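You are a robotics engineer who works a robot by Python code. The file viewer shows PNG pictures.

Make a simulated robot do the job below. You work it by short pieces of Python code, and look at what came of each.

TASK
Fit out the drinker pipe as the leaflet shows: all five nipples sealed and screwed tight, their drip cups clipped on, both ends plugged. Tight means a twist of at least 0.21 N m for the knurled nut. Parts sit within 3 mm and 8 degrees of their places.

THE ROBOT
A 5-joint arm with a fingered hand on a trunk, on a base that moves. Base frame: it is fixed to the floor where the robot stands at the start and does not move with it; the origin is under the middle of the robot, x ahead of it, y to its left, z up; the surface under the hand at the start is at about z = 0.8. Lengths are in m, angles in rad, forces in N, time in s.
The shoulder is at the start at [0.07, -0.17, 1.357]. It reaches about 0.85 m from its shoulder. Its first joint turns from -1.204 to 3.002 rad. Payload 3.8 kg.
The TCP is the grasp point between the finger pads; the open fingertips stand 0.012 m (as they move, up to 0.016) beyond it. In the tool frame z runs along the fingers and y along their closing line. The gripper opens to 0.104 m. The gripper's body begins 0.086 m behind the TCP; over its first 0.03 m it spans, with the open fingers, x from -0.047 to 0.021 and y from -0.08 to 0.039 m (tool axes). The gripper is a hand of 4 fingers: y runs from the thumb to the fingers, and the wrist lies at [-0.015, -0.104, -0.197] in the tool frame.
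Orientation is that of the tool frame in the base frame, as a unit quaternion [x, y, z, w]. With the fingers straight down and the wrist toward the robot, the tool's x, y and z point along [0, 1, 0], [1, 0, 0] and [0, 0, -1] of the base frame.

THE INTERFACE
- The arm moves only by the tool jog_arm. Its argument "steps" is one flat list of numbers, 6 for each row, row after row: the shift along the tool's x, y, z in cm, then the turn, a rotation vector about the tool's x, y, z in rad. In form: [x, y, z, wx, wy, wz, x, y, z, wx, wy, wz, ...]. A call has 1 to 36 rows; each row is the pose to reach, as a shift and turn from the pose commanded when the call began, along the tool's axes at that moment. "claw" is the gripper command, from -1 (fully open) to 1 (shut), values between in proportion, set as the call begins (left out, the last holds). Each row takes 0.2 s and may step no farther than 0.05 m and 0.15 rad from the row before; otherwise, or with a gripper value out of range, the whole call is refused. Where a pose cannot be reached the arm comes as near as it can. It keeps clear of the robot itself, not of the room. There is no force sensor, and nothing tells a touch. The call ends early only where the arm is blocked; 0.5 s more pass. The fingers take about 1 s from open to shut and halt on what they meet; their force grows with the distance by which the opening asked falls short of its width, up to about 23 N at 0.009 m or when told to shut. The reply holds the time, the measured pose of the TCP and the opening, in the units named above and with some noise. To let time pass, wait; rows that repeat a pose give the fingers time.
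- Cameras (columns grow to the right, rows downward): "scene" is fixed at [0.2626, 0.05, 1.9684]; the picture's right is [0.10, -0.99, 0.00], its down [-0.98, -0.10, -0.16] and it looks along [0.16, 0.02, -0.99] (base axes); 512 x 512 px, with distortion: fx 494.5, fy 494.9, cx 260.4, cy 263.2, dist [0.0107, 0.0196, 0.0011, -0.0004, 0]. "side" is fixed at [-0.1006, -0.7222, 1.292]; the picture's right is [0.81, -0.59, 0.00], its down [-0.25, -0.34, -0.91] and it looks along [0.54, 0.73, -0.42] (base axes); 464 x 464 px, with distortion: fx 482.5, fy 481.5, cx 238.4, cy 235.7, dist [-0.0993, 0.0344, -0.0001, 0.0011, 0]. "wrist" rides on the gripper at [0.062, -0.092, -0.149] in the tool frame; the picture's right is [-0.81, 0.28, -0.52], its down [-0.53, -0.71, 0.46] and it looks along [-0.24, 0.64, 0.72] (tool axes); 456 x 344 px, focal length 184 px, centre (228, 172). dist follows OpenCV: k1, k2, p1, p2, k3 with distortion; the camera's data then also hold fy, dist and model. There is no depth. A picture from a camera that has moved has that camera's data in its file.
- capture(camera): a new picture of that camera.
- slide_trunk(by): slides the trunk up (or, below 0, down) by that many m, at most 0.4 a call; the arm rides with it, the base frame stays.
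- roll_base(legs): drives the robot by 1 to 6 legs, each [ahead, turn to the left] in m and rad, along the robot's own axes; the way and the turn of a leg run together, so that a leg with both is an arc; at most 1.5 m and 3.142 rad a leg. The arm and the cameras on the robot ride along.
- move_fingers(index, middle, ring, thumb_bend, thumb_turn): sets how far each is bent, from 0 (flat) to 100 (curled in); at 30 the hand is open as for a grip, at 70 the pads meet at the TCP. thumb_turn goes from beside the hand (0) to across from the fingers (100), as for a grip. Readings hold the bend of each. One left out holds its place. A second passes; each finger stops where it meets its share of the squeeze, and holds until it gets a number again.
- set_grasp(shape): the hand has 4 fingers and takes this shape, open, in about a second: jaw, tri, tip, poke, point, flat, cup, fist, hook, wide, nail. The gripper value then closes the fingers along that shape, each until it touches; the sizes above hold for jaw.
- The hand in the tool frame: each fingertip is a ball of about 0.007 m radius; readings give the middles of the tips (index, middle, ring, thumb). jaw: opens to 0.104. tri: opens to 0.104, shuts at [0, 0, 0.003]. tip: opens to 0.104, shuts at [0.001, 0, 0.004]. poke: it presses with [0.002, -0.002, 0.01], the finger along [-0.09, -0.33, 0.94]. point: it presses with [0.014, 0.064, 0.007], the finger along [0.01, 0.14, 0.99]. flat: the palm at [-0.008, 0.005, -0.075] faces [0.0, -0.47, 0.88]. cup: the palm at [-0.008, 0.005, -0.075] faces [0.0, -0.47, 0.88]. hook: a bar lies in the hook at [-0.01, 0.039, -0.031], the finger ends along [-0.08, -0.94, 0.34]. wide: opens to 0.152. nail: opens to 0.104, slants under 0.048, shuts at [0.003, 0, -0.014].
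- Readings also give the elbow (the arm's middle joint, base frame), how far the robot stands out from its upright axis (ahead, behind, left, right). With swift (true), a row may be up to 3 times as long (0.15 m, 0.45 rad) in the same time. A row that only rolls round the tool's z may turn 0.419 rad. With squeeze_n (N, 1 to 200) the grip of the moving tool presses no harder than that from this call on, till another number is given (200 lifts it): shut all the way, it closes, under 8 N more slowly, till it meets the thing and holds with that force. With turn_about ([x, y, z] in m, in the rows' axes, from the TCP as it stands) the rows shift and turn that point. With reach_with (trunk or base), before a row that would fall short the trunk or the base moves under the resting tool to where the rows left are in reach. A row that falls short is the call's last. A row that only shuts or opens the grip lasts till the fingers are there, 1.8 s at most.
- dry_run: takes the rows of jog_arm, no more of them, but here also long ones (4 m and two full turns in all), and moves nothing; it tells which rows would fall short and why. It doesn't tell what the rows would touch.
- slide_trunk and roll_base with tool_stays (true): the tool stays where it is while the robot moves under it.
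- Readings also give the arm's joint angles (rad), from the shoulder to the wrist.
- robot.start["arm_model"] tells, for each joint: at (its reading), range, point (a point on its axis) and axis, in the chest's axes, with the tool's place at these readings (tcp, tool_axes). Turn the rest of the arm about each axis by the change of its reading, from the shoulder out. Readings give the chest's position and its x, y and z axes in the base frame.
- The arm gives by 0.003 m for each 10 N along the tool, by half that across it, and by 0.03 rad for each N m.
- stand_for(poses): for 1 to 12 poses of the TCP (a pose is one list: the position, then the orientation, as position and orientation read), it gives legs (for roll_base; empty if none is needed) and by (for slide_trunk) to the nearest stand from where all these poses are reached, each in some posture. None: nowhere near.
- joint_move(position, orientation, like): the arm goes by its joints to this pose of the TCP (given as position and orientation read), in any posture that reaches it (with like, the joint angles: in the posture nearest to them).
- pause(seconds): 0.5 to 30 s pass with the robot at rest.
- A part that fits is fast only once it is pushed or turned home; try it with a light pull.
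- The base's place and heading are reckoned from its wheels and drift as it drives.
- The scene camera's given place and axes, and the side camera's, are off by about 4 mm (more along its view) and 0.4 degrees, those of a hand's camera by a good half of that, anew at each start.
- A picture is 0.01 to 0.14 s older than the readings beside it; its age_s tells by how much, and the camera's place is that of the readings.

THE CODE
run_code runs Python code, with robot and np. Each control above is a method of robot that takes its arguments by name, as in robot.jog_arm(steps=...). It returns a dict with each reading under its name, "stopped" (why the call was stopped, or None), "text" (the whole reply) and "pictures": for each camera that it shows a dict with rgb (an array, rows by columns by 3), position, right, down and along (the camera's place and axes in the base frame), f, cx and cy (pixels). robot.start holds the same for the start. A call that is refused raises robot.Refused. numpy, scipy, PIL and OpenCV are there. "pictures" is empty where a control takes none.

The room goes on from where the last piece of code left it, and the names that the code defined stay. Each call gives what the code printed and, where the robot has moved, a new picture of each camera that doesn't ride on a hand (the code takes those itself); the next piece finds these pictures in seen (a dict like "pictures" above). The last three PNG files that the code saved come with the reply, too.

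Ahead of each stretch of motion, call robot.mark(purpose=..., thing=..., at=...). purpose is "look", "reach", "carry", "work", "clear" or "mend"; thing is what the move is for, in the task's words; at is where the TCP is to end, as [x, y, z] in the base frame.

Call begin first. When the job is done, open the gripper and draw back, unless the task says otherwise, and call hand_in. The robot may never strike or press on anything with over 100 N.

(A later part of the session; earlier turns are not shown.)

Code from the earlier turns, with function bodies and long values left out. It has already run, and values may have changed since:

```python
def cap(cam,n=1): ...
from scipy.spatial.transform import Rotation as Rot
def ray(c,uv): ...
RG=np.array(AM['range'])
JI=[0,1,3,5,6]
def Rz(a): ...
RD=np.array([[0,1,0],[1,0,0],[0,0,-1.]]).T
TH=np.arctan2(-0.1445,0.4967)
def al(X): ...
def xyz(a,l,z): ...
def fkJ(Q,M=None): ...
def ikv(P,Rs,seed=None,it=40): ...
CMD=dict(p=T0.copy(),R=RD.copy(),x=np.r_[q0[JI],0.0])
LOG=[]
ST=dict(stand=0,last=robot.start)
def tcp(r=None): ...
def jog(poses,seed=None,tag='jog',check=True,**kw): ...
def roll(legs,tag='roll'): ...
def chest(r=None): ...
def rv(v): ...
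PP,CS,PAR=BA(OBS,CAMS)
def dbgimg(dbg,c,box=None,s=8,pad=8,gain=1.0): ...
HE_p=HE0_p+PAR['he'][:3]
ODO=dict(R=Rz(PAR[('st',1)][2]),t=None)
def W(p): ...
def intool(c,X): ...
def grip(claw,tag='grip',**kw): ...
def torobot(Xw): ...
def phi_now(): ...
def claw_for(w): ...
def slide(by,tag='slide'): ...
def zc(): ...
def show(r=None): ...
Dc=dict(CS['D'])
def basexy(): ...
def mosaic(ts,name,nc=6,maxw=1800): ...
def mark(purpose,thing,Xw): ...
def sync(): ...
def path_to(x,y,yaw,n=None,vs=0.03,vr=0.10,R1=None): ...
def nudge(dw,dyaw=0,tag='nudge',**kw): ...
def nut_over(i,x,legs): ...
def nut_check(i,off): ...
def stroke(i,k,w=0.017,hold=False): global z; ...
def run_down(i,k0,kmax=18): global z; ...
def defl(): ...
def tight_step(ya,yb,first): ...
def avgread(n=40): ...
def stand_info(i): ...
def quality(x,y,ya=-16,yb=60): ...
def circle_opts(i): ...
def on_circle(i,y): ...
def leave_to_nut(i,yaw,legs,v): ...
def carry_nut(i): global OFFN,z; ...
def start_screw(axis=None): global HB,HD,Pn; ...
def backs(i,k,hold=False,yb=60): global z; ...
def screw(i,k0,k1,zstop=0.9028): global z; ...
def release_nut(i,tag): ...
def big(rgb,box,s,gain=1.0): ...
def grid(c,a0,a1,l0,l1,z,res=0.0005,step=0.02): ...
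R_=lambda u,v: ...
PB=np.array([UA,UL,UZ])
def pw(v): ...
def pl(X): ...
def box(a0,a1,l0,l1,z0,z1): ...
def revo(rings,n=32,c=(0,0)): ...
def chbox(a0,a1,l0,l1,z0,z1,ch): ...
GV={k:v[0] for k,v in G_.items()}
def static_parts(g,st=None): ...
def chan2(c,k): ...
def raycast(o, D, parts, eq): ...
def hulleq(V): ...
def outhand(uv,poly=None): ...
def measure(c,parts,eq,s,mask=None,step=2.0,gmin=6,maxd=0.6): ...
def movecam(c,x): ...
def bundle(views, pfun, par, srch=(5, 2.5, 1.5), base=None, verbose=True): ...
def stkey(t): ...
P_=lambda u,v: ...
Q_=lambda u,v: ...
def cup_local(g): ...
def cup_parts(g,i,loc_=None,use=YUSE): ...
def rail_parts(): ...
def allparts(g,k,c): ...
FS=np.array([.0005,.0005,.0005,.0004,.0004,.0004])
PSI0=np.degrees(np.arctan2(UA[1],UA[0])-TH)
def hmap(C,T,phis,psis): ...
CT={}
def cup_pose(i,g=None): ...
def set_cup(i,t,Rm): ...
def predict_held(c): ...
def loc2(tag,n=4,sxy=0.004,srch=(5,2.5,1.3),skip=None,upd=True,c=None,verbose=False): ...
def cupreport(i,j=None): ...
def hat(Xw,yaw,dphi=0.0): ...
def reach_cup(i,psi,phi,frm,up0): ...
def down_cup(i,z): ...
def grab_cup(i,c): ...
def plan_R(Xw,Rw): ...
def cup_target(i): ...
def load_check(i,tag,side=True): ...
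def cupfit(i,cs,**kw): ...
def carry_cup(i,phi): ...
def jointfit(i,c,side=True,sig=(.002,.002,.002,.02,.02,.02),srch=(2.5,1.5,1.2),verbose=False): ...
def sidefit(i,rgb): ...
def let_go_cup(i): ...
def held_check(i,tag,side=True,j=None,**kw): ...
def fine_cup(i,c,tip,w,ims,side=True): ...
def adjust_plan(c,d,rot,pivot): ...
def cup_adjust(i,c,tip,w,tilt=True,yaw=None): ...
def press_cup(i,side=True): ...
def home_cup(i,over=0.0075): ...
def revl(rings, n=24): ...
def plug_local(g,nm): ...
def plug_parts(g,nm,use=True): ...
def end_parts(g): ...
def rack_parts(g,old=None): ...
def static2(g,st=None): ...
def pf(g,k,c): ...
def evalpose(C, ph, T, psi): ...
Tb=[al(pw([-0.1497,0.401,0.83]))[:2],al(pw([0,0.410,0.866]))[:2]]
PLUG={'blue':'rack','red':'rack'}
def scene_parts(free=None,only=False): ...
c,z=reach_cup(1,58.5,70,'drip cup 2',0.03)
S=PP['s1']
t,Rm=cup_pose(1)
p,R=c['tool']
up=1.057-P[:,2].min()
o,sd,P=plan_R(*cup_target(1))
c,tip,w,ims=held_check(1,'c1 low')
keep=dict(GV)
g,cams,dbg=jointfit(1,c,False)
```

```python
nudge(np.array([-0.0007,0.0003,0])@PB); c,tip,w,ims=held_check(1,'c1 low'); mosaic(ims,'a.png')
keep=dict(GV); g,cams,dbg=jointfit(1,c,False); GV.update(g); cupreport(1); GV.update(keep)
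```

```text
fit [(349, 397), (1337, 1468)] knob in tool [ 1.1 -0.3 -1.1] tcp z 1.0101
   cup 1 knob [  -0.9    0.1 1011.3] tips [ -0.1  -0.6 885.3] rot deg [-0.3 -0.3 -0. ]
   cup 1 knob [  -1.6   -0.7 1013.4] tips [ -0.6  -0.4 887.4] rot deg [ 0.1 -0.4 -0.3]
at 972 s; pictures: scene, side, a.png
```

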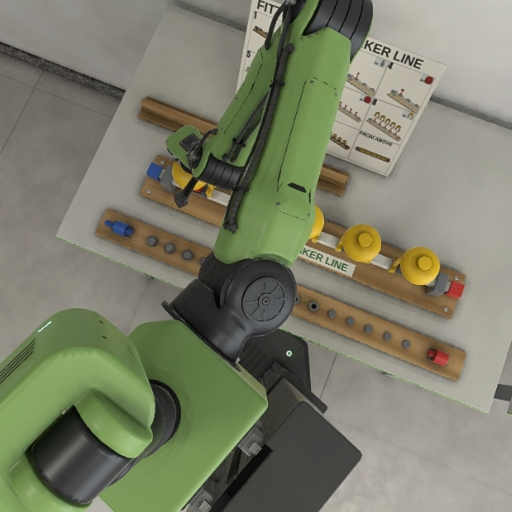

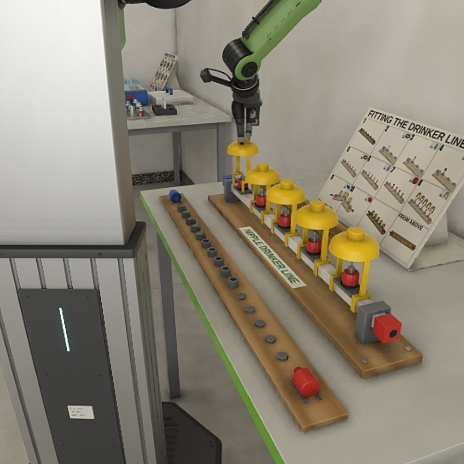

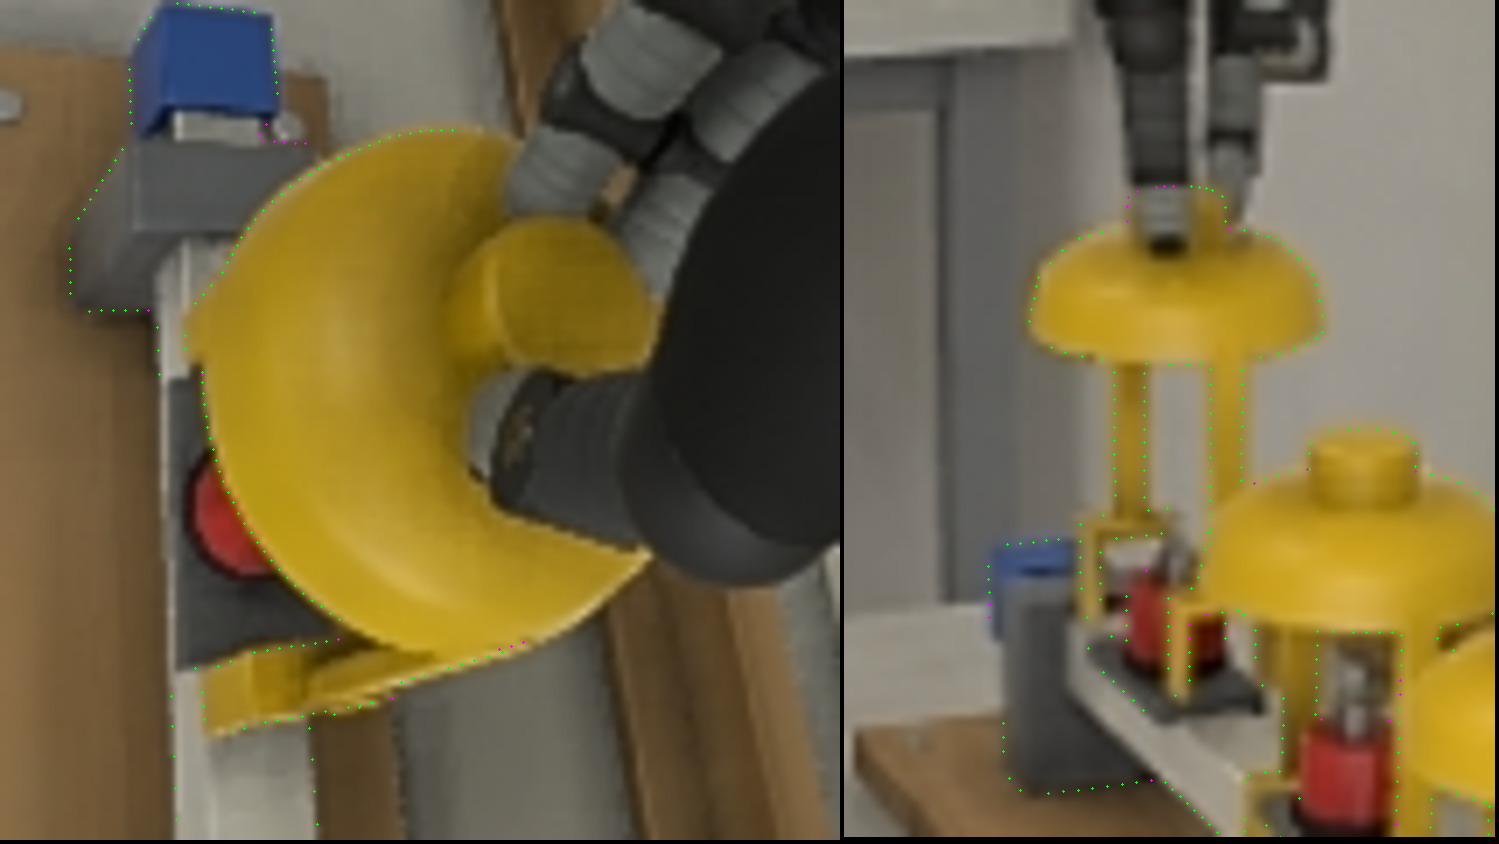

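```python
i=1; slide(0.9980-GV['c1_z']); c,ims=load_check(1,'c1 entering'); dzc=zc()-c['tool'][0][2]
if abs(GV['c1_z']-0.9980)>0.0020: mosaic(ims,'a.png'); raise RuntimeError('not entering')
mark('work','drip cup 1',np.r_[PP['s1'][:2],0.9745]); slide(0.9682+dzc-zc()); c,im2=load_check(1,'c1 pressed'); print('side z pressed %.2f'%(sidefit(1,cap('side',16)['rgb'])*1e3))
if abs(GV['c1_z']-0.9787)>0.0012: mosaic(im2,'a.png'); raise RuntimeError('not seated')
slide(0.9781+dzc-zc()); c,im3=load_check(1,'c1 pulled'); print('side z pulled %.2f'%(sidefit(1,cap('side',16)['rgb'])*1e3),'dzc %.1f'%(dzc*1e3)); mosaic(im2[-1:]+im3,'a.png')
```

```text
fit [(119, 133), (136, 161)] knob in tool [ 1.  -0.3 -1. ] tcp z 0.9966 cmd 0.9968 read 0.9956
   cup 1 knob [ -0.7   0.3 997.6] tips [ -0.2  -0.8 871.6] rot deg [-0.5 -0.2 -0.1]
STOPPED slide the arm was blocked; the commanded pose is now the measured one
   fit [(122, 144), (125, 147)] knob in tool [-6.   0.1 -3.6] tcp z 0.9752 cmd 0.9684 read 0.9738
   cup 1 knob [ -0.1  -1.3 978.8] tips [ -0.9  -0.  852.8] rot deg [0.6 0.4 0.9]
side z pressed 978.49
   fit [(126, 141), (121, 158)] knob in tool [-3.3 -0.3 -1.2] tcp z 0.9830 cmd 0.9783 read 0.9822
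   cup 1 knob [  1.2   1.7 984.2] tips [ -0.9  -0.7 858.3] rot deg [-1.1  0.9 -0.2]
side z pulled 983.85 dzc 0.2
at 975 s; pictures: scene, side, a.png
```

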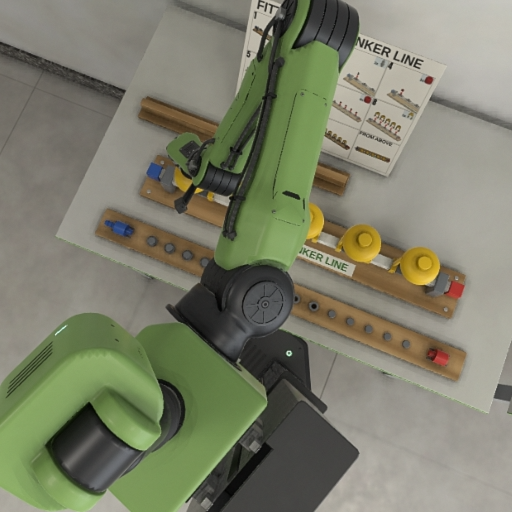

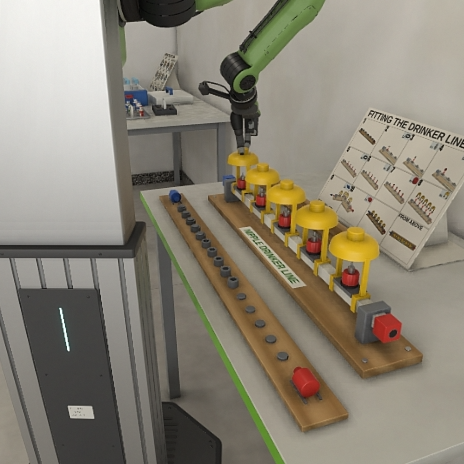

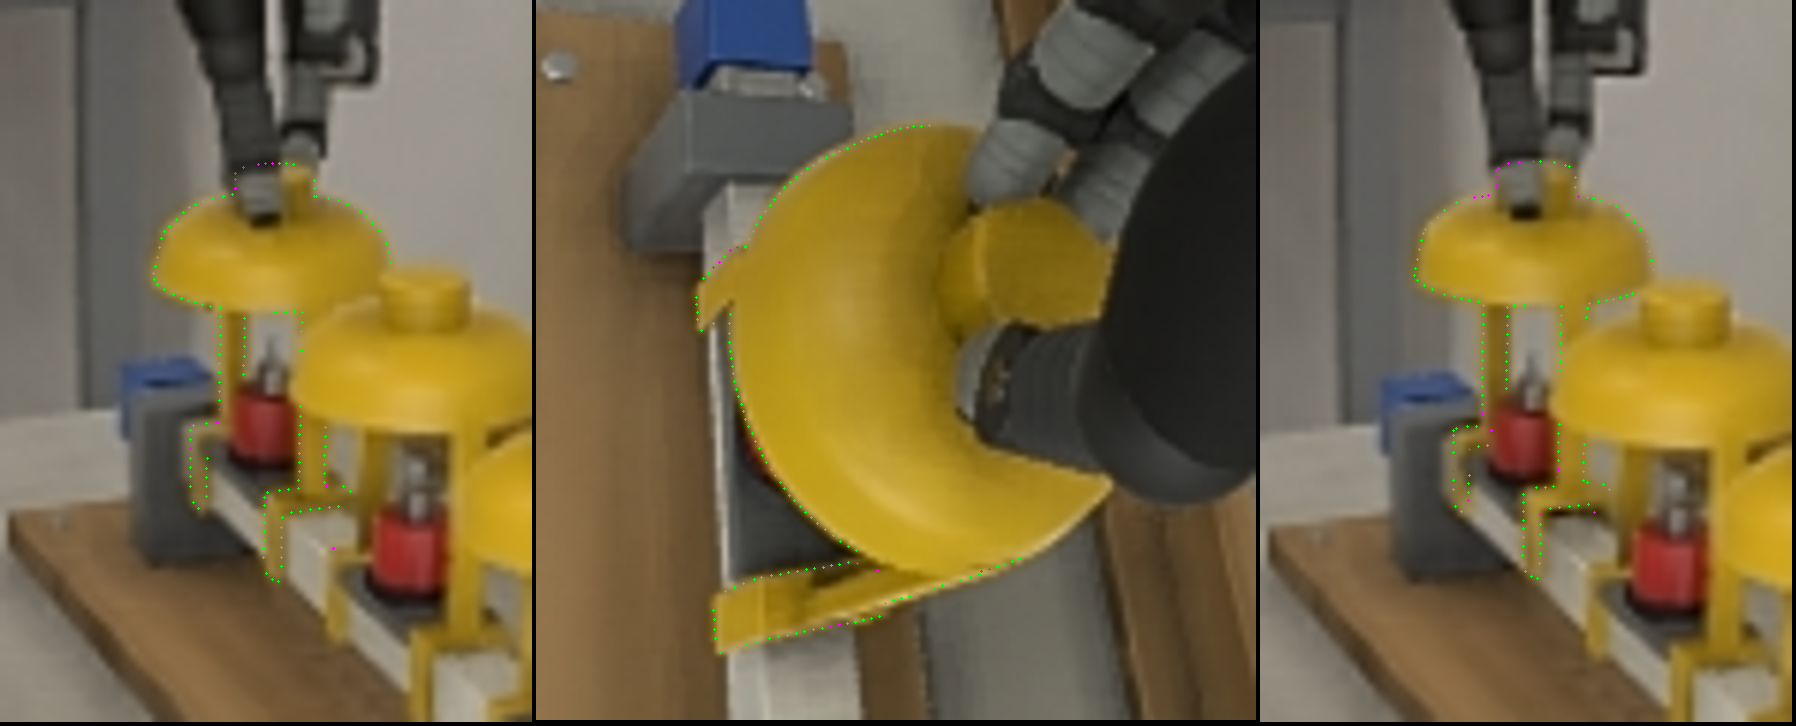

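```python
old=(CMD['p'].copy(),CMD['R'].copy(),CMD['x'].copy()); H0=ST['H']
print([(l['tag'],l['chest position'][2],l['position'][2],l['trunk travel left (down, up)']) for l in LOG[-5:]],H0)
sync(); print(CMD['p']-old[0],np.degrees(Rot.from_matrix(CMD['R']@old[1].T).as_rotvec()),ST['H'],zc()); show(); print(ST['last']['fingertips'],ST['last']['joint angles'])
```

```text
[('nudge', 1.3691, 1.0091, [-0.821, 0.119]), ('nudge', 1.369, 1.0088, [-0.821, 0.119]), ('slide', 1.3558, 0.9956, [-0.808, 0.132]), ('slide', 1.328, 0.9738, [-0.781, 0.159]), ('slide', 1.3377, 0.9822, [-0.79, 0.15])] 1.3379007616811944
   sync [2.9 0.9 3.5] 0.0136
[0.0029 0.0009 0.0035] [-0.2957 -0.4142 -0.5898] 1.3344071542273932 0.9782984192589109
t 974.5 table [0.5213 0.3929 0.9822] zc 0.9783 dz 3.9 yaw_t 59.0 rad [0.001 0.001 0.006] w 0.0203 bend [64.0, 61.0, 100.0, 62.0, 100.0]
[[0.0077, 0.0153, 0.0031], [-0.0085, 0.0191, 0.0035], [-0.0251, -0.0037, -0.0642], [-0.0032, -0.0167, 0.0034]] [-0.988, 2.061, 0.0, 2.433, 0.0, -1.004, 2.217]
at 975 s; pictures: scene, side
```

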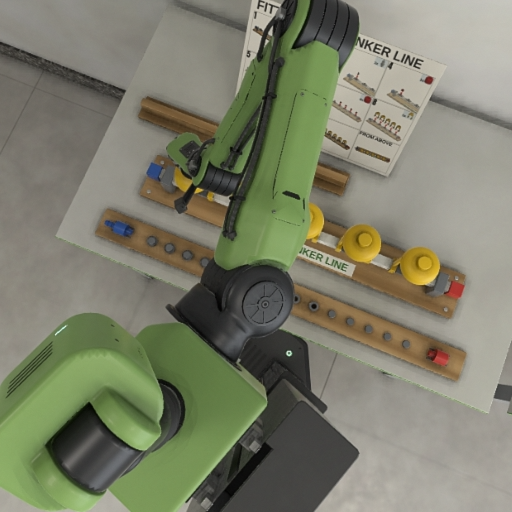

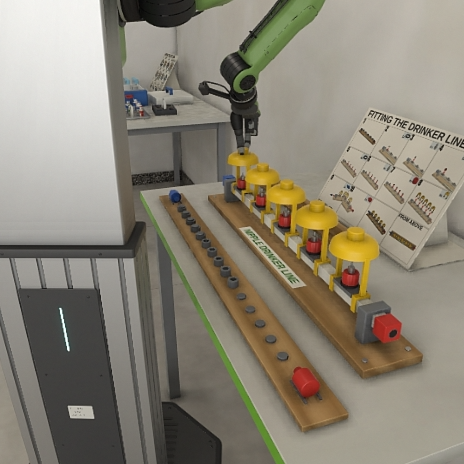

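```python
ST['H']=H0; mark('mend','drip cup 1',np.r_[PP['s1'][:2],0.9745])
jog([(old[0],old[1])],old[2],'nudge',check=False); c,ims=load_check(1,'c1 recentred'); dzc=zc()-c['tool'][0][2]; print(ST['last']['fingertips'])
r=slide(0.9787-0.0047-GV['c1_z']); c,im2=load_check(1,'c1 pressed'); print('side z pressed %.2f'%(sidefit(1,cap('side',16)['rgb'])*1e3),r['stopped'],'dzc %.1f'%(dzc*1e3)); mosaic(ims+im2,'a.png')
```

```text
fit [(126, 142), (114, 131)] knob in tool [-3.3  0.1 -0.6] tcp z 0.9801 cmd 0.9783 read 0.9789
   cup 1 knob [  3.3  -1.  980.7] tips [ -1.1  -0.8 854.8] rot deg [0.1 2.  0.1]
[[0.0094, 0.0151, 0.0034], [-0.0085, 0.0191, 0.0035], [-0.0251, -0.0037, -0.0642], [-0.0027, -0.0181, 0.0042]]
   fit [(110, 135), (110, 134)] knob in tool [-3.5 -0.5 -3. ] tcp z 0.9758 cmd 0.9716 read 0.9751
   cup 1 knob [  0.1  -1.3 978.8] tips [ -0.9  -0.  852.8] rot deg [0.6 0.5 0.4]
side z pressed 978.56 None dzc -1.8
at 976 s; pictures: scene, side, a.png
```

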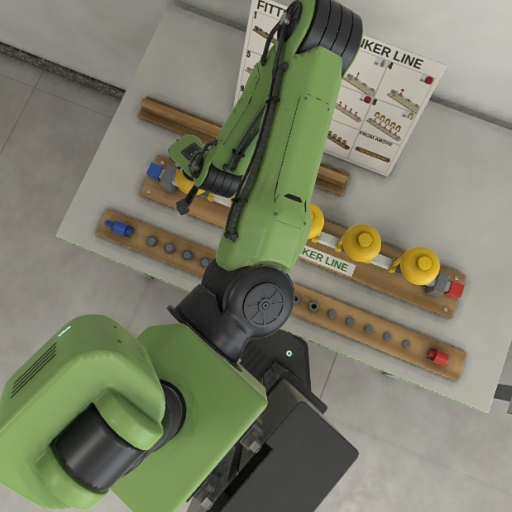

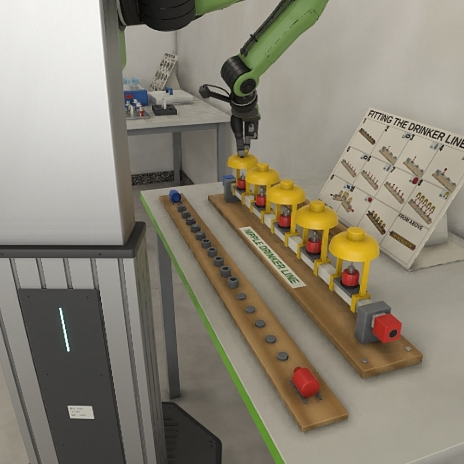

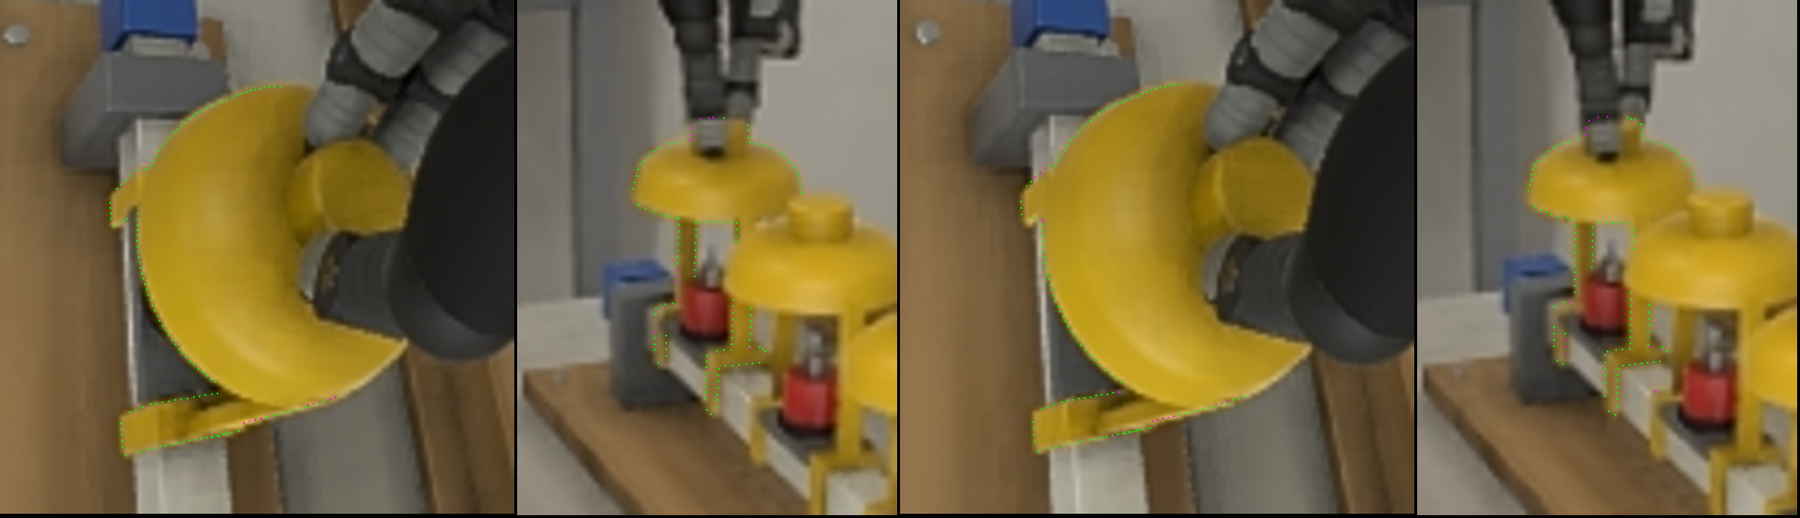

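```python
mark('work','drip cup 1',np.r_[PP['s1'][:2],0.9785]); grip(1,squeeze_n=3)
slide(0.9790-zc()); c,im3=load_check(1,'c1 pulled'); print('side z pulled %.2f'%(sidefit(1,cap('side',16)['rgb'])*1e3),ST['last']['fingertips']); mosaic(im3,'a.png')
```

```text
fit [(111, 128), (125, 143)] knob in tool [-1.8 -0.9  1.6] tcp z 0.9805 cmd 0.9790 read 0.9793
   cup 1 knob [ -0.1  -1.3 978.9] tips [ -1.    0.  852.9] rot deg [0.6 0.4 0.5]
side z pulled 978.55 [[0.0094, 0.0174, 0.0043], [-0.009, 0.019, 0.0049], [-0.0256, -0.0062, -0.062], [-0.0016, -0.0185, 0.0037]]
at 978 s; pictures: scene, side, a.png
```

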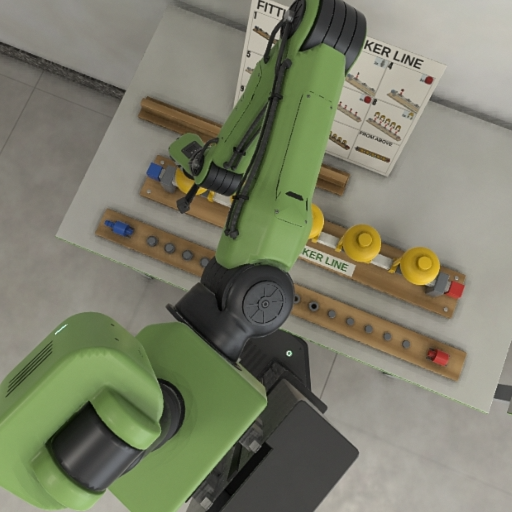

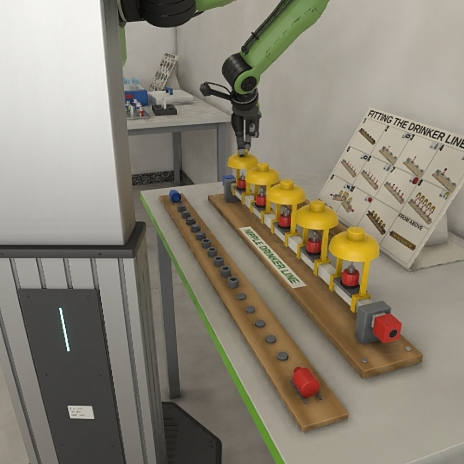

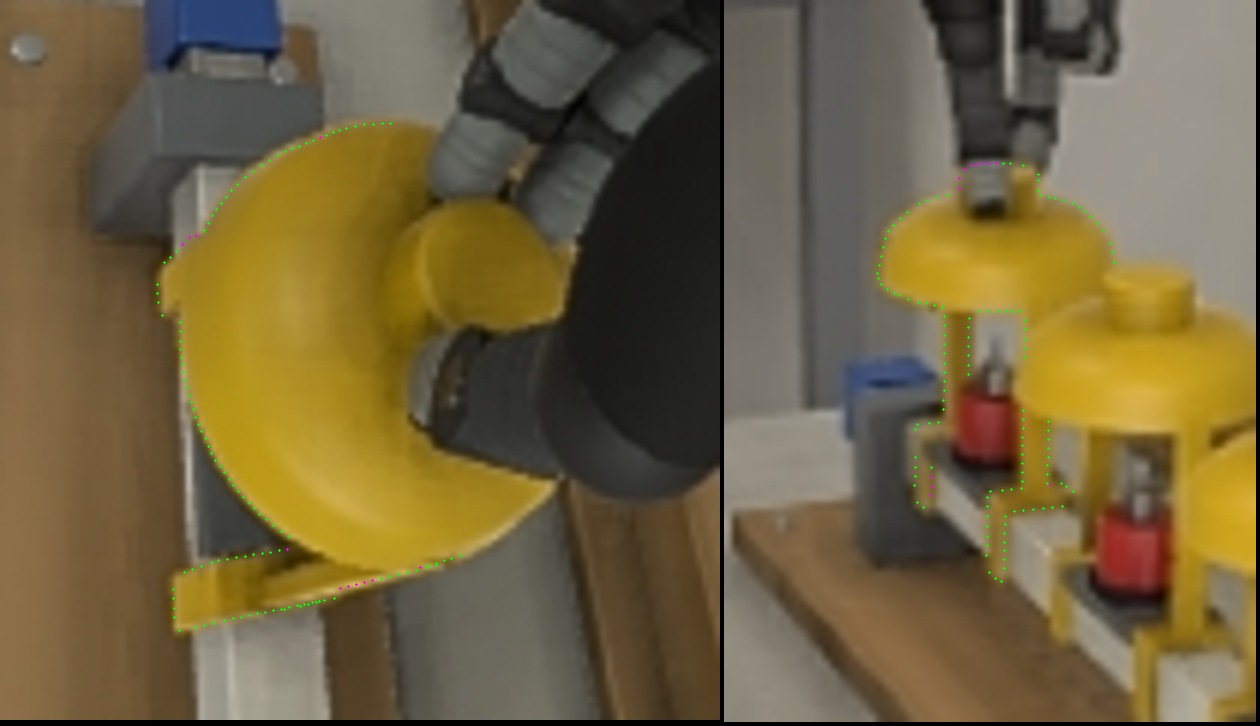

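```python
let_go_cup(1); sync()
def plug_pose(nm): return pw([GV[nm+'_a'],GV[nm+'_l'],GV[nm+'_z']]),PB.T@rv(np.array([GV[nm+'_rx'],0,GV[nm+'_rz']]))
SGN={'blue':1,'red':-1}
def plug_grip_pt(nm): t,Rm=plug_pose(nm); return t+Rm@[0,SGN[nm]*0.0152,0]
Rw_b=Rz(TH+np.radians(180+PSI0))@RD
for ph in (86,87,88):
    dphi=np.radians(ph)-phi_now(); cc,B=chest(); v=Rz(-dphi)@torobot(plug_grip_pt('blue')); R1=Rz(-dphi)@B.T@ODO['R'].T@Rw_b
    o,ms,sd=path_to(v[0],v[1],0,vs=0.035,vr=0.12,R1=R1); print(ph,np.round(v[:2],3),'h',np.round([-p[2] for p,R in o],3),'m',np.round(ms,2))
print(np.round(sd,2),RG[JI])
```

```text
side z pulled 978.39 released 978.28
86 [ 0.393 -0.234] h [0.359 0.359 0.361 0.363 0.364 0.365 0.363 0.36  0.354 0.345 0.335 0.323 0.309 0.293 0.277 0.261 0.246] m [0.1  0.11 0.13 0.16 0.19 0.23 0.26 0.28 0.29 0.3  0.32 0.33 0.34 0.29 0.24 0.2  0.17]
87 [ 0.389 -0.241] h [0.359 0.36  0.362 0.365 0.366 0.367 0.365 0.361 0.355 0.346 0.335 0.323 0.309 0.296 0.283 0.272] m [0.1  0.11 0.14 0.17 0.2  0.24 0.27 0.28 0.29 0.3  0.31 0.32 0.33 0.28 0.24 0.21]
88 [ 0.385 -0.247] h [0.359 0.36  0.363 0.366 0.369 0.37  0.369 0.365 0.36  0.352 0.343 0.333 0.321 0.31  0.3   0.292] m [0.1  0.11 0.14 0.17 0.21 0.25 0.27 0.27 0.27 0.28 0.29 0.3  0.31 0.31 0.27 0.24]
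[-0.8   2.33  1.99  0.56  1.    0.29] [[-1.1519  2.9671]
 [-0.4014  2.5656]
 [ 0.0349  2.5133]
 [-2.0071  2.0071]
 [-3.002   3.002 ]]
at 979 s; pictures: scene, side
```

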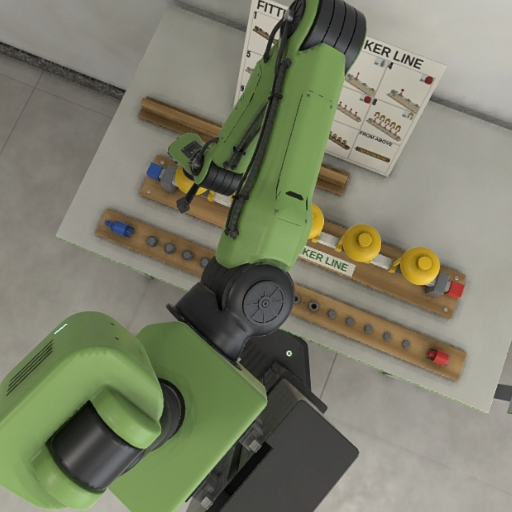

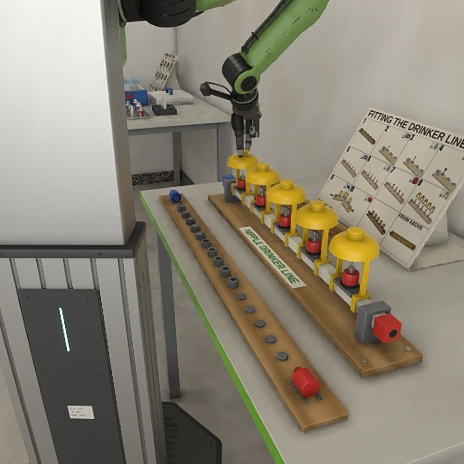

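```python
def arm_pts(C,ph,T,psi,roll_=0):
    Rp=Rz(np.radians(ph)); v=Rp.T@[T[0]-C[0],T[1]-C[1],0]; R=rv(Rp.T@[0,np.radians(roll_),0])@Rz(np.radians(psi-ph))@RD; X,m=ikv([v],R); p,R_,J,ps=fkJ(X[:,:5]); zc_=T[2]+X[0,5]
    return np.array([Rp@q+[C[0],C[1],zc_] for q in np.vstack([ps[0],p+R@HE_p,p])]),zc_,m[0]
def clearance(P):
    pts=[]
    for i in range(1,6):
        s=al(PP[f's{i}']); pts+=[[s[0]+r*np.cos(a),s[1]+r*np.sin(a),z] for r,z in((0.013,0.979),(0.031,0.964),(0.04,0.945)) for a in np.arange(0,6.28,0.5)]
    pts=np.array(pts); out=[]
    for a,b in((P[1],P[2]),(P[2],P[3]),(P[3],P[4]),(P[5],P[5]+1e-6)):
        t=np.clip((pts-a)@(b-a)/((b-a)@(b-a)),0,1); out.append(np.linalg.norm(pts-a-t[:,None]*(b-a),axis=1).min())
    return np.round(out,3)
C=al(basexy())[:2]
for ph in (87,88,89):
    for nm,T in(('pick',[*Tb[0],0.8305]),('ins',[Tb[1][0],0.529,0.866])):
        P,zc_,m=arm_pts(C,ph,T,180); print(ph,nm,'chest %.3f m %.2f'%(zc_,m),'dist upper,fore,wrist,cam',clearance(P)); 
        if ph==88: print(np.round(P,3))
# underside of chest and shoulder from the side picture taken at the pick of cup 2 (chest z 1.226, phi 59)
for nm,uv,xy in(('chest',(122,150),(0.10,-0.10)),('chest',(122,150),(0.05,-0.10)),('shoulder',(178,95),(0.07,-0.2))):
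    o,v=ray(Dc,uv); T=xyz(*(Rz(np.radians(59))@[*xy,0])[:2]+C,0); t=((T-o)[:2]@v[:2])/(v[:2]@v[:2]); X=o+t*v; print(nm,al(X),'below chest %.3f'%(1.226-X[2]),'miss %.3f'%np.linalg.norm((X-T)[:2]))
```

```text
87 pick chest 1.095 m 0.20 dist upper,fore,wrist,cam [0.22  0.145 0.141 0.07 ]
87 ins chest 1.224 m 0.09 dist upper,fore,wrist,cam [0.292 0.185 0.15  0.104]
88 pick chest 1.116 m 0.23 dist upper,fore,wrist,cam [0.233 0.146 0.141 0.07 ]
[[0.218 0.22  1.117]
 [0.288 0.218 1.117]
 [0.538 0.397 1.263]
 [0.479 0.546 1.028]
 [0.446 0.546 0.984]
 [0.465 0.47  0.979]
 [0.374 0.531 0.831]]
88 ins chest 1.232 m 0.08 dist upper,fore,wrist,cam [0.298 0.185 0.15  0.104]
[[0.218 0.22  1.232]
 [0.288 0.218 1.232]
 [0.577 0.387 1.295]
 [0.628 0.544 1.063]
 [0.595 0.544 1.019]
 [0.615 0.468 1.015]
 [0.524 0.529 0.866]]
89 pick chest 1.134 m 0.26 dist upper,fore,wrist,cam [0.244 0.146 0.141 0.07 ]
89 ins chest 1.240 m 0.06 dist upper,fore,wrist,cam [0.303 0.185 0.15  0.104]
chest [0.2047 0.1933 1.057 ] below chest 0.169 miss 0.049
chest [0.1998 0.1481 1.0686] below chest 0.157 miss 0.028
shoulder [0.3006 0.1161 1.1653] below chest 0.061 miss 0.023
at 979 s; pictures: none, as the robot has not moved
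```

```python
GRIP_B=np.array([0.0,-0.0008,0.003]); PT_={}
def set_plug(nm,t,Rm):
    v=pl(t); ax=PB@Rm[:,1]; GV.update({nm+'_a':v[0],nm+'_l':v[1],nm+'_z':v[2],nm+'_rx':np.arcsin(ax[2]),nm+'_rz':-np.arcsin(ax[0])})
_predict=predict_held
def predict_held(c):
    _predict(c)
    for nm in PLUG:
        if PLUG[nm]=='held': p,R=c['tool']; set_plug(nm,p+R@PT_[nm][0],R@PT_[nm][1])
def plugfit(nm,c,fixed=(),sig=(.001,.0015,.0008,.02,.02),srch=(3,1.8,1.2),csig=(.002,.002,.001,.003,.003,.004),extra={},verbose=False):
    P=scene_parts(nm); par={f'{nm}_{k}':(GV[f'{nm}_{k}'],s) for k,s in zip(('a','l','z','rx','rz'),sig)}; par.update(extra)
    vs=[dict(cam=c,mask=outhand,step=1.3,sig=np.array(csig))]+[dict(cam=d,step=1.0,sig=FS,ss=0.7) for d in fixed]
    g,cams,dbg=bundle(vs,lambda g,k,cc:P+plug_parts(g,nm),par,srch=srch,verbose=verbose); GV.update(g); return cams,dbg
def plugreport(nm,c):
    t,Rm=plug_pose(nm); tip=pl(t+Rm@[0,-SGN[nm]*GV['st_len'],0]); p,R=c['tool']
    print('   plug face',np.round(pl(t)*1e3,1),'stem tip',np.round(tip*1e3,1),'pitch,yaw',np.round(np.degrees([GV[nm+'_rx'],GV[nm+'_rz']]),1),'grip pt in tool',np.round(R.T@(plug_grip_pt(nm)-p)*1e3,1),'tcp z %.4f cmd %.4f'%(p[2],zc())); return tip
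X=plug_grip_pt('blue'); mark('clear','drip cup 1',W(tcp()[0])+[0,0,0.03]); slide(0.03)
mark('reach','blue plug',X+[0,0,0.003]); roll([[0,np.radians(87)-phi_now()]]); c=loc2('after turn',4,sxy=0.005,srch=(6,3,1.3)); show(); sync()
o,sd,P=plan_R(X-Rw_b@GRIP_B,Rw_b); print(np.round(P[[0,len(P)//2,-1]],3)); jog(o,sd,'goto',claw=claw_for(0.046)); show()
c=loc2('high over blue',4,sxy=0.005,srch=(6,3,1.3),verbose=True); print(np.round(intool(c,X)*1e3,1)); mosaic([dbgimg(c['dbg'],c,(0,0,380,344),4)],'a.png')
```

```text
t 981.7 table [0.4386 0.4987 1.0091] zc 1.0097 dz -0.6 yaw_t 75.8 rad [ 0.001 -0.003 -0.003] w 0.0389 bend [55.0, 55.0, 95.0, 56.0, 100.0]
[[0.436 0.499 1.01 ]
 [0.403 0.516 1.011]
 [0.373 0.531 1.1  ]]
t 985.5 table [0.3724 0.53   1.1003] zc 1.0997 dz 0.6 yaw_t 179.8 rad [-0.002 -0.001 -0.001] w 0.0458 bend [52.0, 52.0, 95.0, 51.0, 100.0]
  high over blue [-0.1  0.1  0.4  3.8  1.2 -2.5] n 147 / 149 med 0.19
[  0.2  -1.7 273.3]
at 985 s; pictures: scene, side, a.png
```

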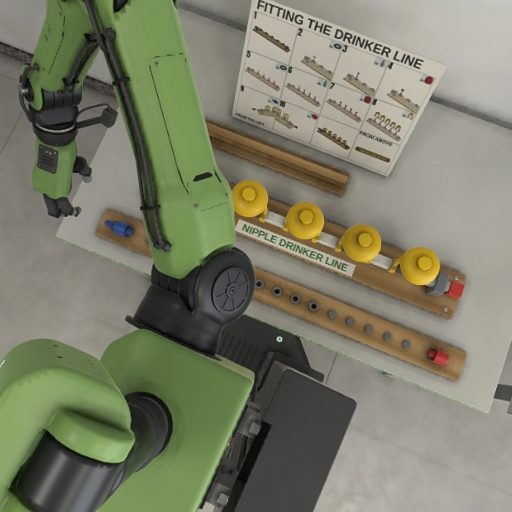

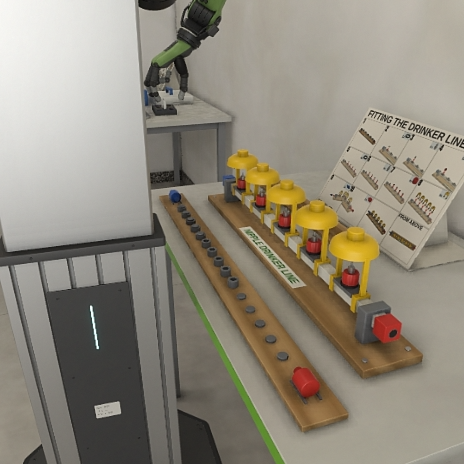

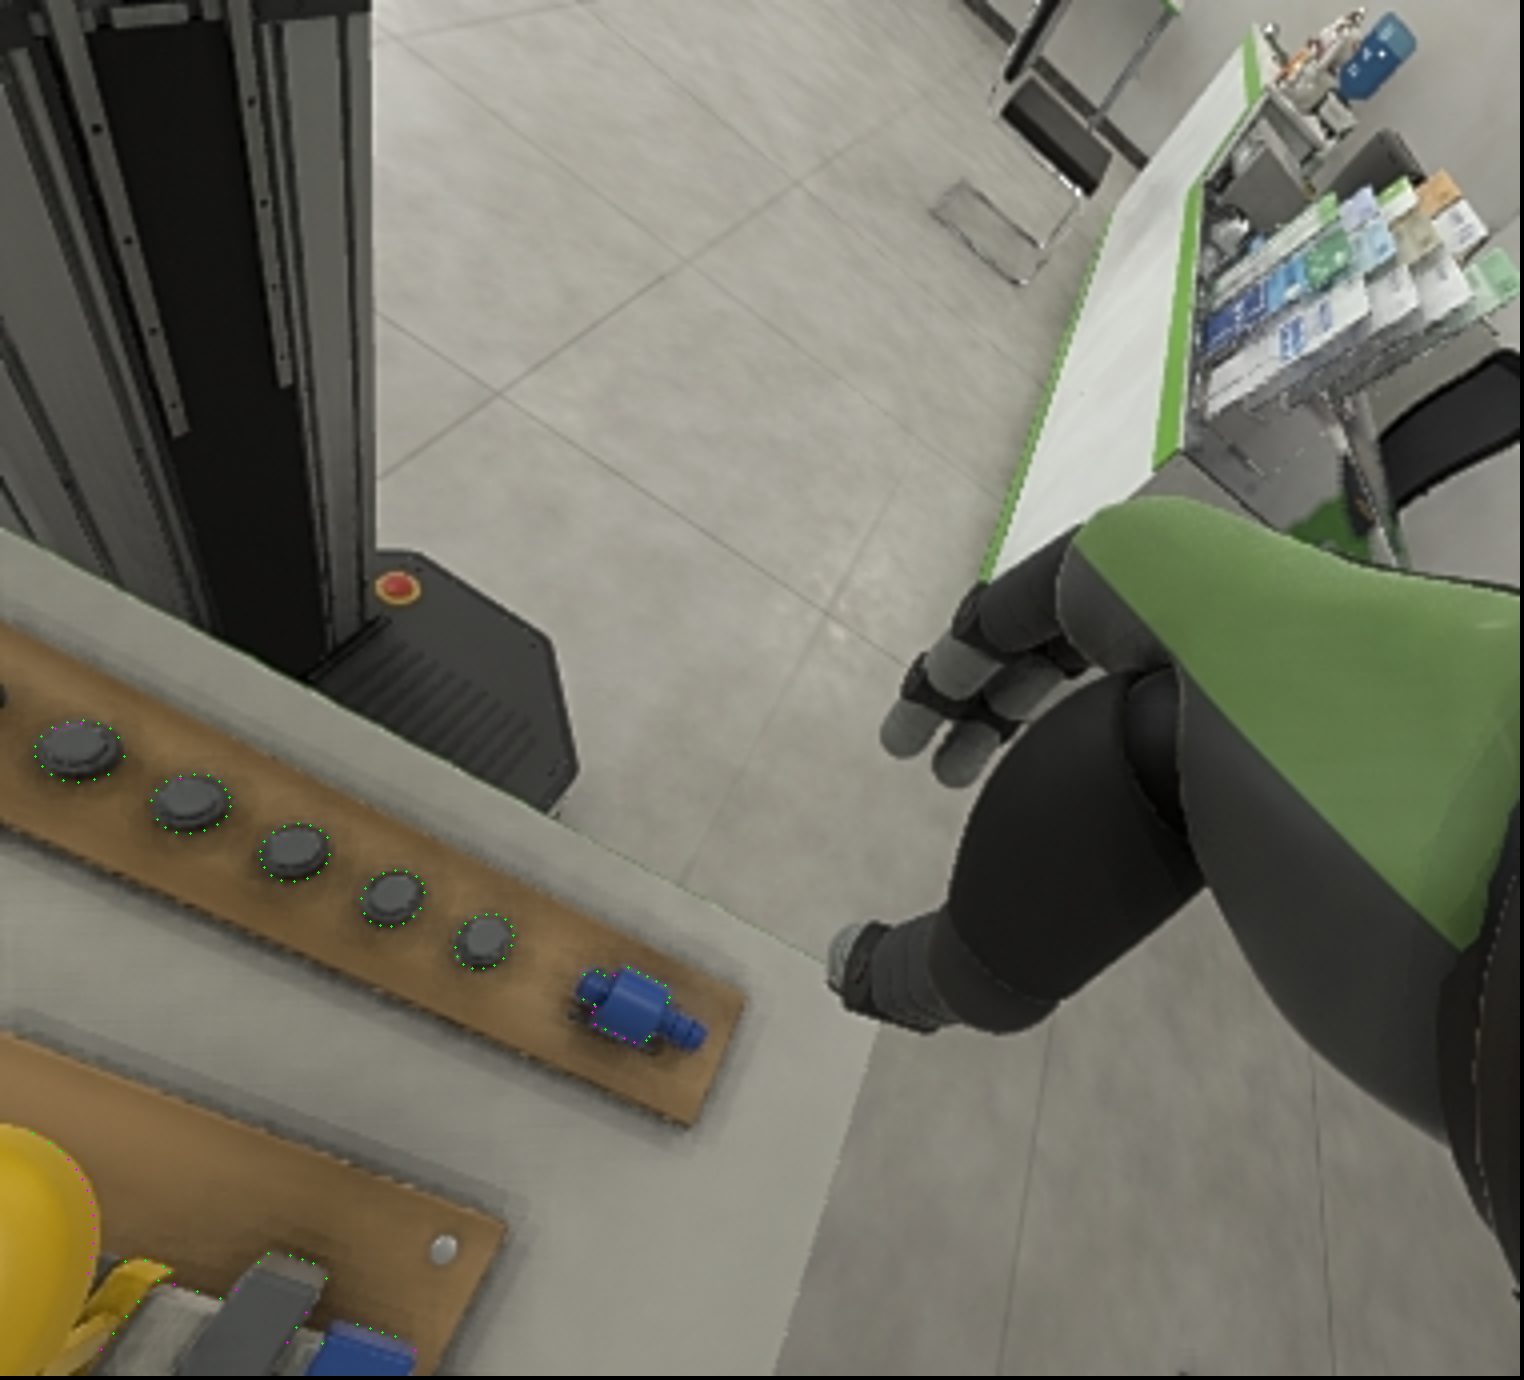

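```python
slide(0.868-zc()); c=loc2('over blue',8,sxy=0.004,verbose=True)
cams,dbg=plugfit('blue',c,extra={k:(GV[k],s) for k,s in(('b_len',.0004),('st_len',.001),('st_r',.0003),('st_ch',.0005),('b_r',.0001))},verbose=True); c=cams[0]; plugreport('blue',c)
mosaic([dbgimg(dbg[0],c,(0,120,270,344),4),dbgimg(dbg[0],c,(170,190,240,260),12)],'a.png'); show()
```

```text
over blue [-1.1  0.6  0.3  0.2  0.1  5. ] n 156 / 159 med 0.19
  over blue [ 0.   0.   0.4  1.4 -0.1  0.6] n 234 / 242 med 0.13
blue_a -150.0±0.4  blue_l 385.3±0.3  blue_z 827.2±0.7  blue_rx -5.6±16.6  blue_rz -8.7±9.6  b_len 28.2±0.4  st_len 12.6±0.3  st_r 6.9±0.1  st_ch 0.9±0.4  b_r 14.7±0.1
   plug face [-150.   385.3  827.2] stem tip [-150.1  372.7  827.3] pitch,yaw [-0.3 -0.5] grip pt in tool [-0.2 -2.5 41.7] tcp z 0.8688 cmd 0.8683
t 988.7 table [0.3715 0.5304 0.8686] zc 0.8683 dz 0.3 yaw_t 179.8 rad [-0.002 -0.001 -0.004] w 0.0458 bend [52.0, 52.0, 95.0, 51.0, 100.0]
at 989 s; pictures: scene, side, a.png
```

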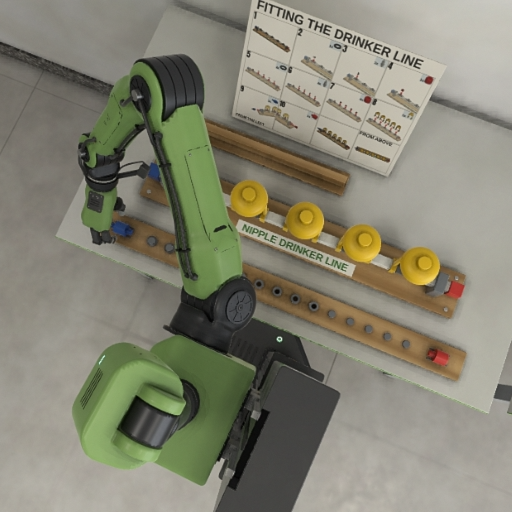

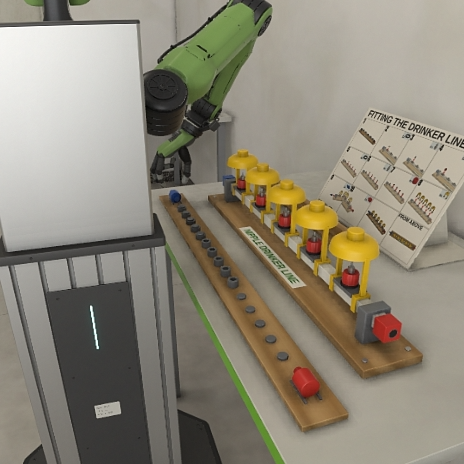

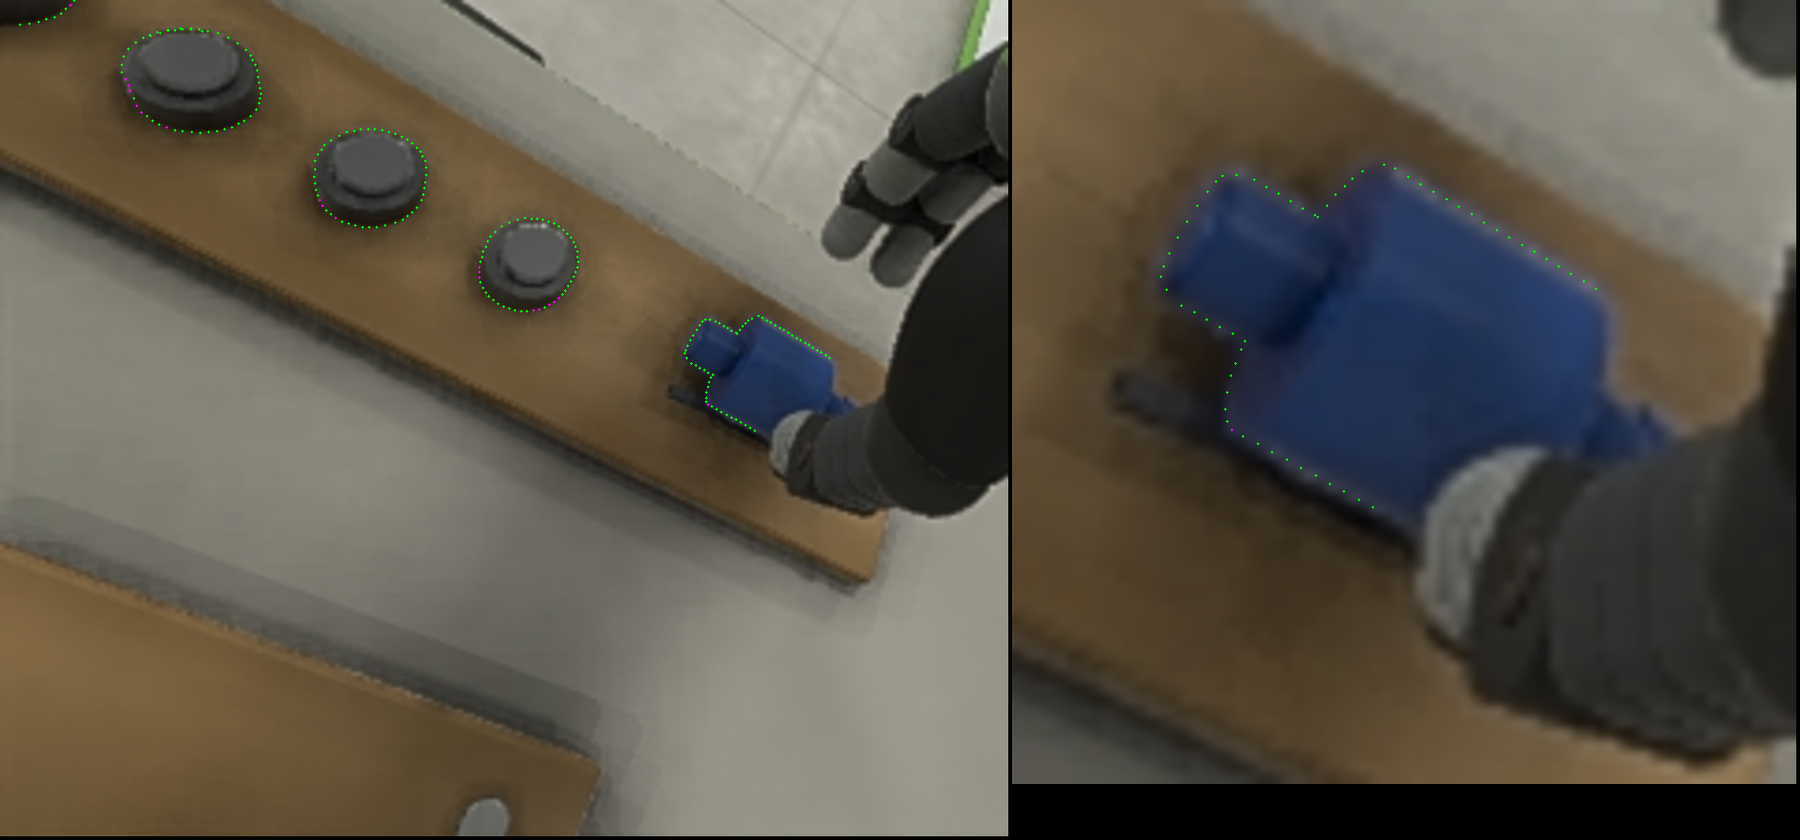

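```python
slide(0.8298-c['tool'][0][2]); c=loc2('blue down',8,sxy=0.002,upd=False); cams,dbg=plugfit('blue',c,sig=(.0003,.0003,.0003,.005,.005)); c=cams[0]; plugreport('blue',c); im0=dbgimg(dbg[0],c,(185,175,260,250),10)
t,Rm=plug_pose('blue'); p,R=c['tool']; PT_['blue']=(R.T@(t-p),R.T@Rm); v=R.T@(plug_grip_pt('blue')-p)
if abs(v[0])>0.002 or abs(v[1])>0.004 or abs(v[2]-0.0028)>0.002: mosaic([im0],'a.png'); raise RuntimeError('off')
grip(1,squeeze_n=20); PLUG['blue']='held'; print(ST['last']['grip_width'],ST['last']['fingertips'])
c=loc2('blue gripped',8,sxy=0.002,upd=False); cams,dbg=plugfit('blue',c); c=cams[0]; plugreport('blue',c); t,Rm=plug_pose('blue'); p,R=c['tool']; PT_['blue']=(R.T@(t-p),R.T@Rm)
mosaic([im0,dbgimg(dbg[0],c,(185,175,260,250),10)],'a.png')
```

```text
plug face [-149.9  385.3  827.2] stem tip [-150.   372.7  827.3] pitch,yaw [-0.4 -0.6] grip pt in tool [-0.6 -1.8  2.4] tcp z 0.8295 cmd 0.8294
0.0254 [[0.0097, 0.0181, 0.0041], [-0.0081, 0.0176, 0.0044], [-0.0256, -0.0065, -0.0562], [-0.0001, -0.0229, 0.0035]]
   plug face [-149.2  385.   826.7] stem tip [-149.3  372.4  826.6] pitch,yaw [ 0.2 -0.6] grip pt in tool [-0.6 -2.7  2.4] tcp z 0.8292 cmd 0.8294
at 991 s; pictures: scene, side, a.png
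```

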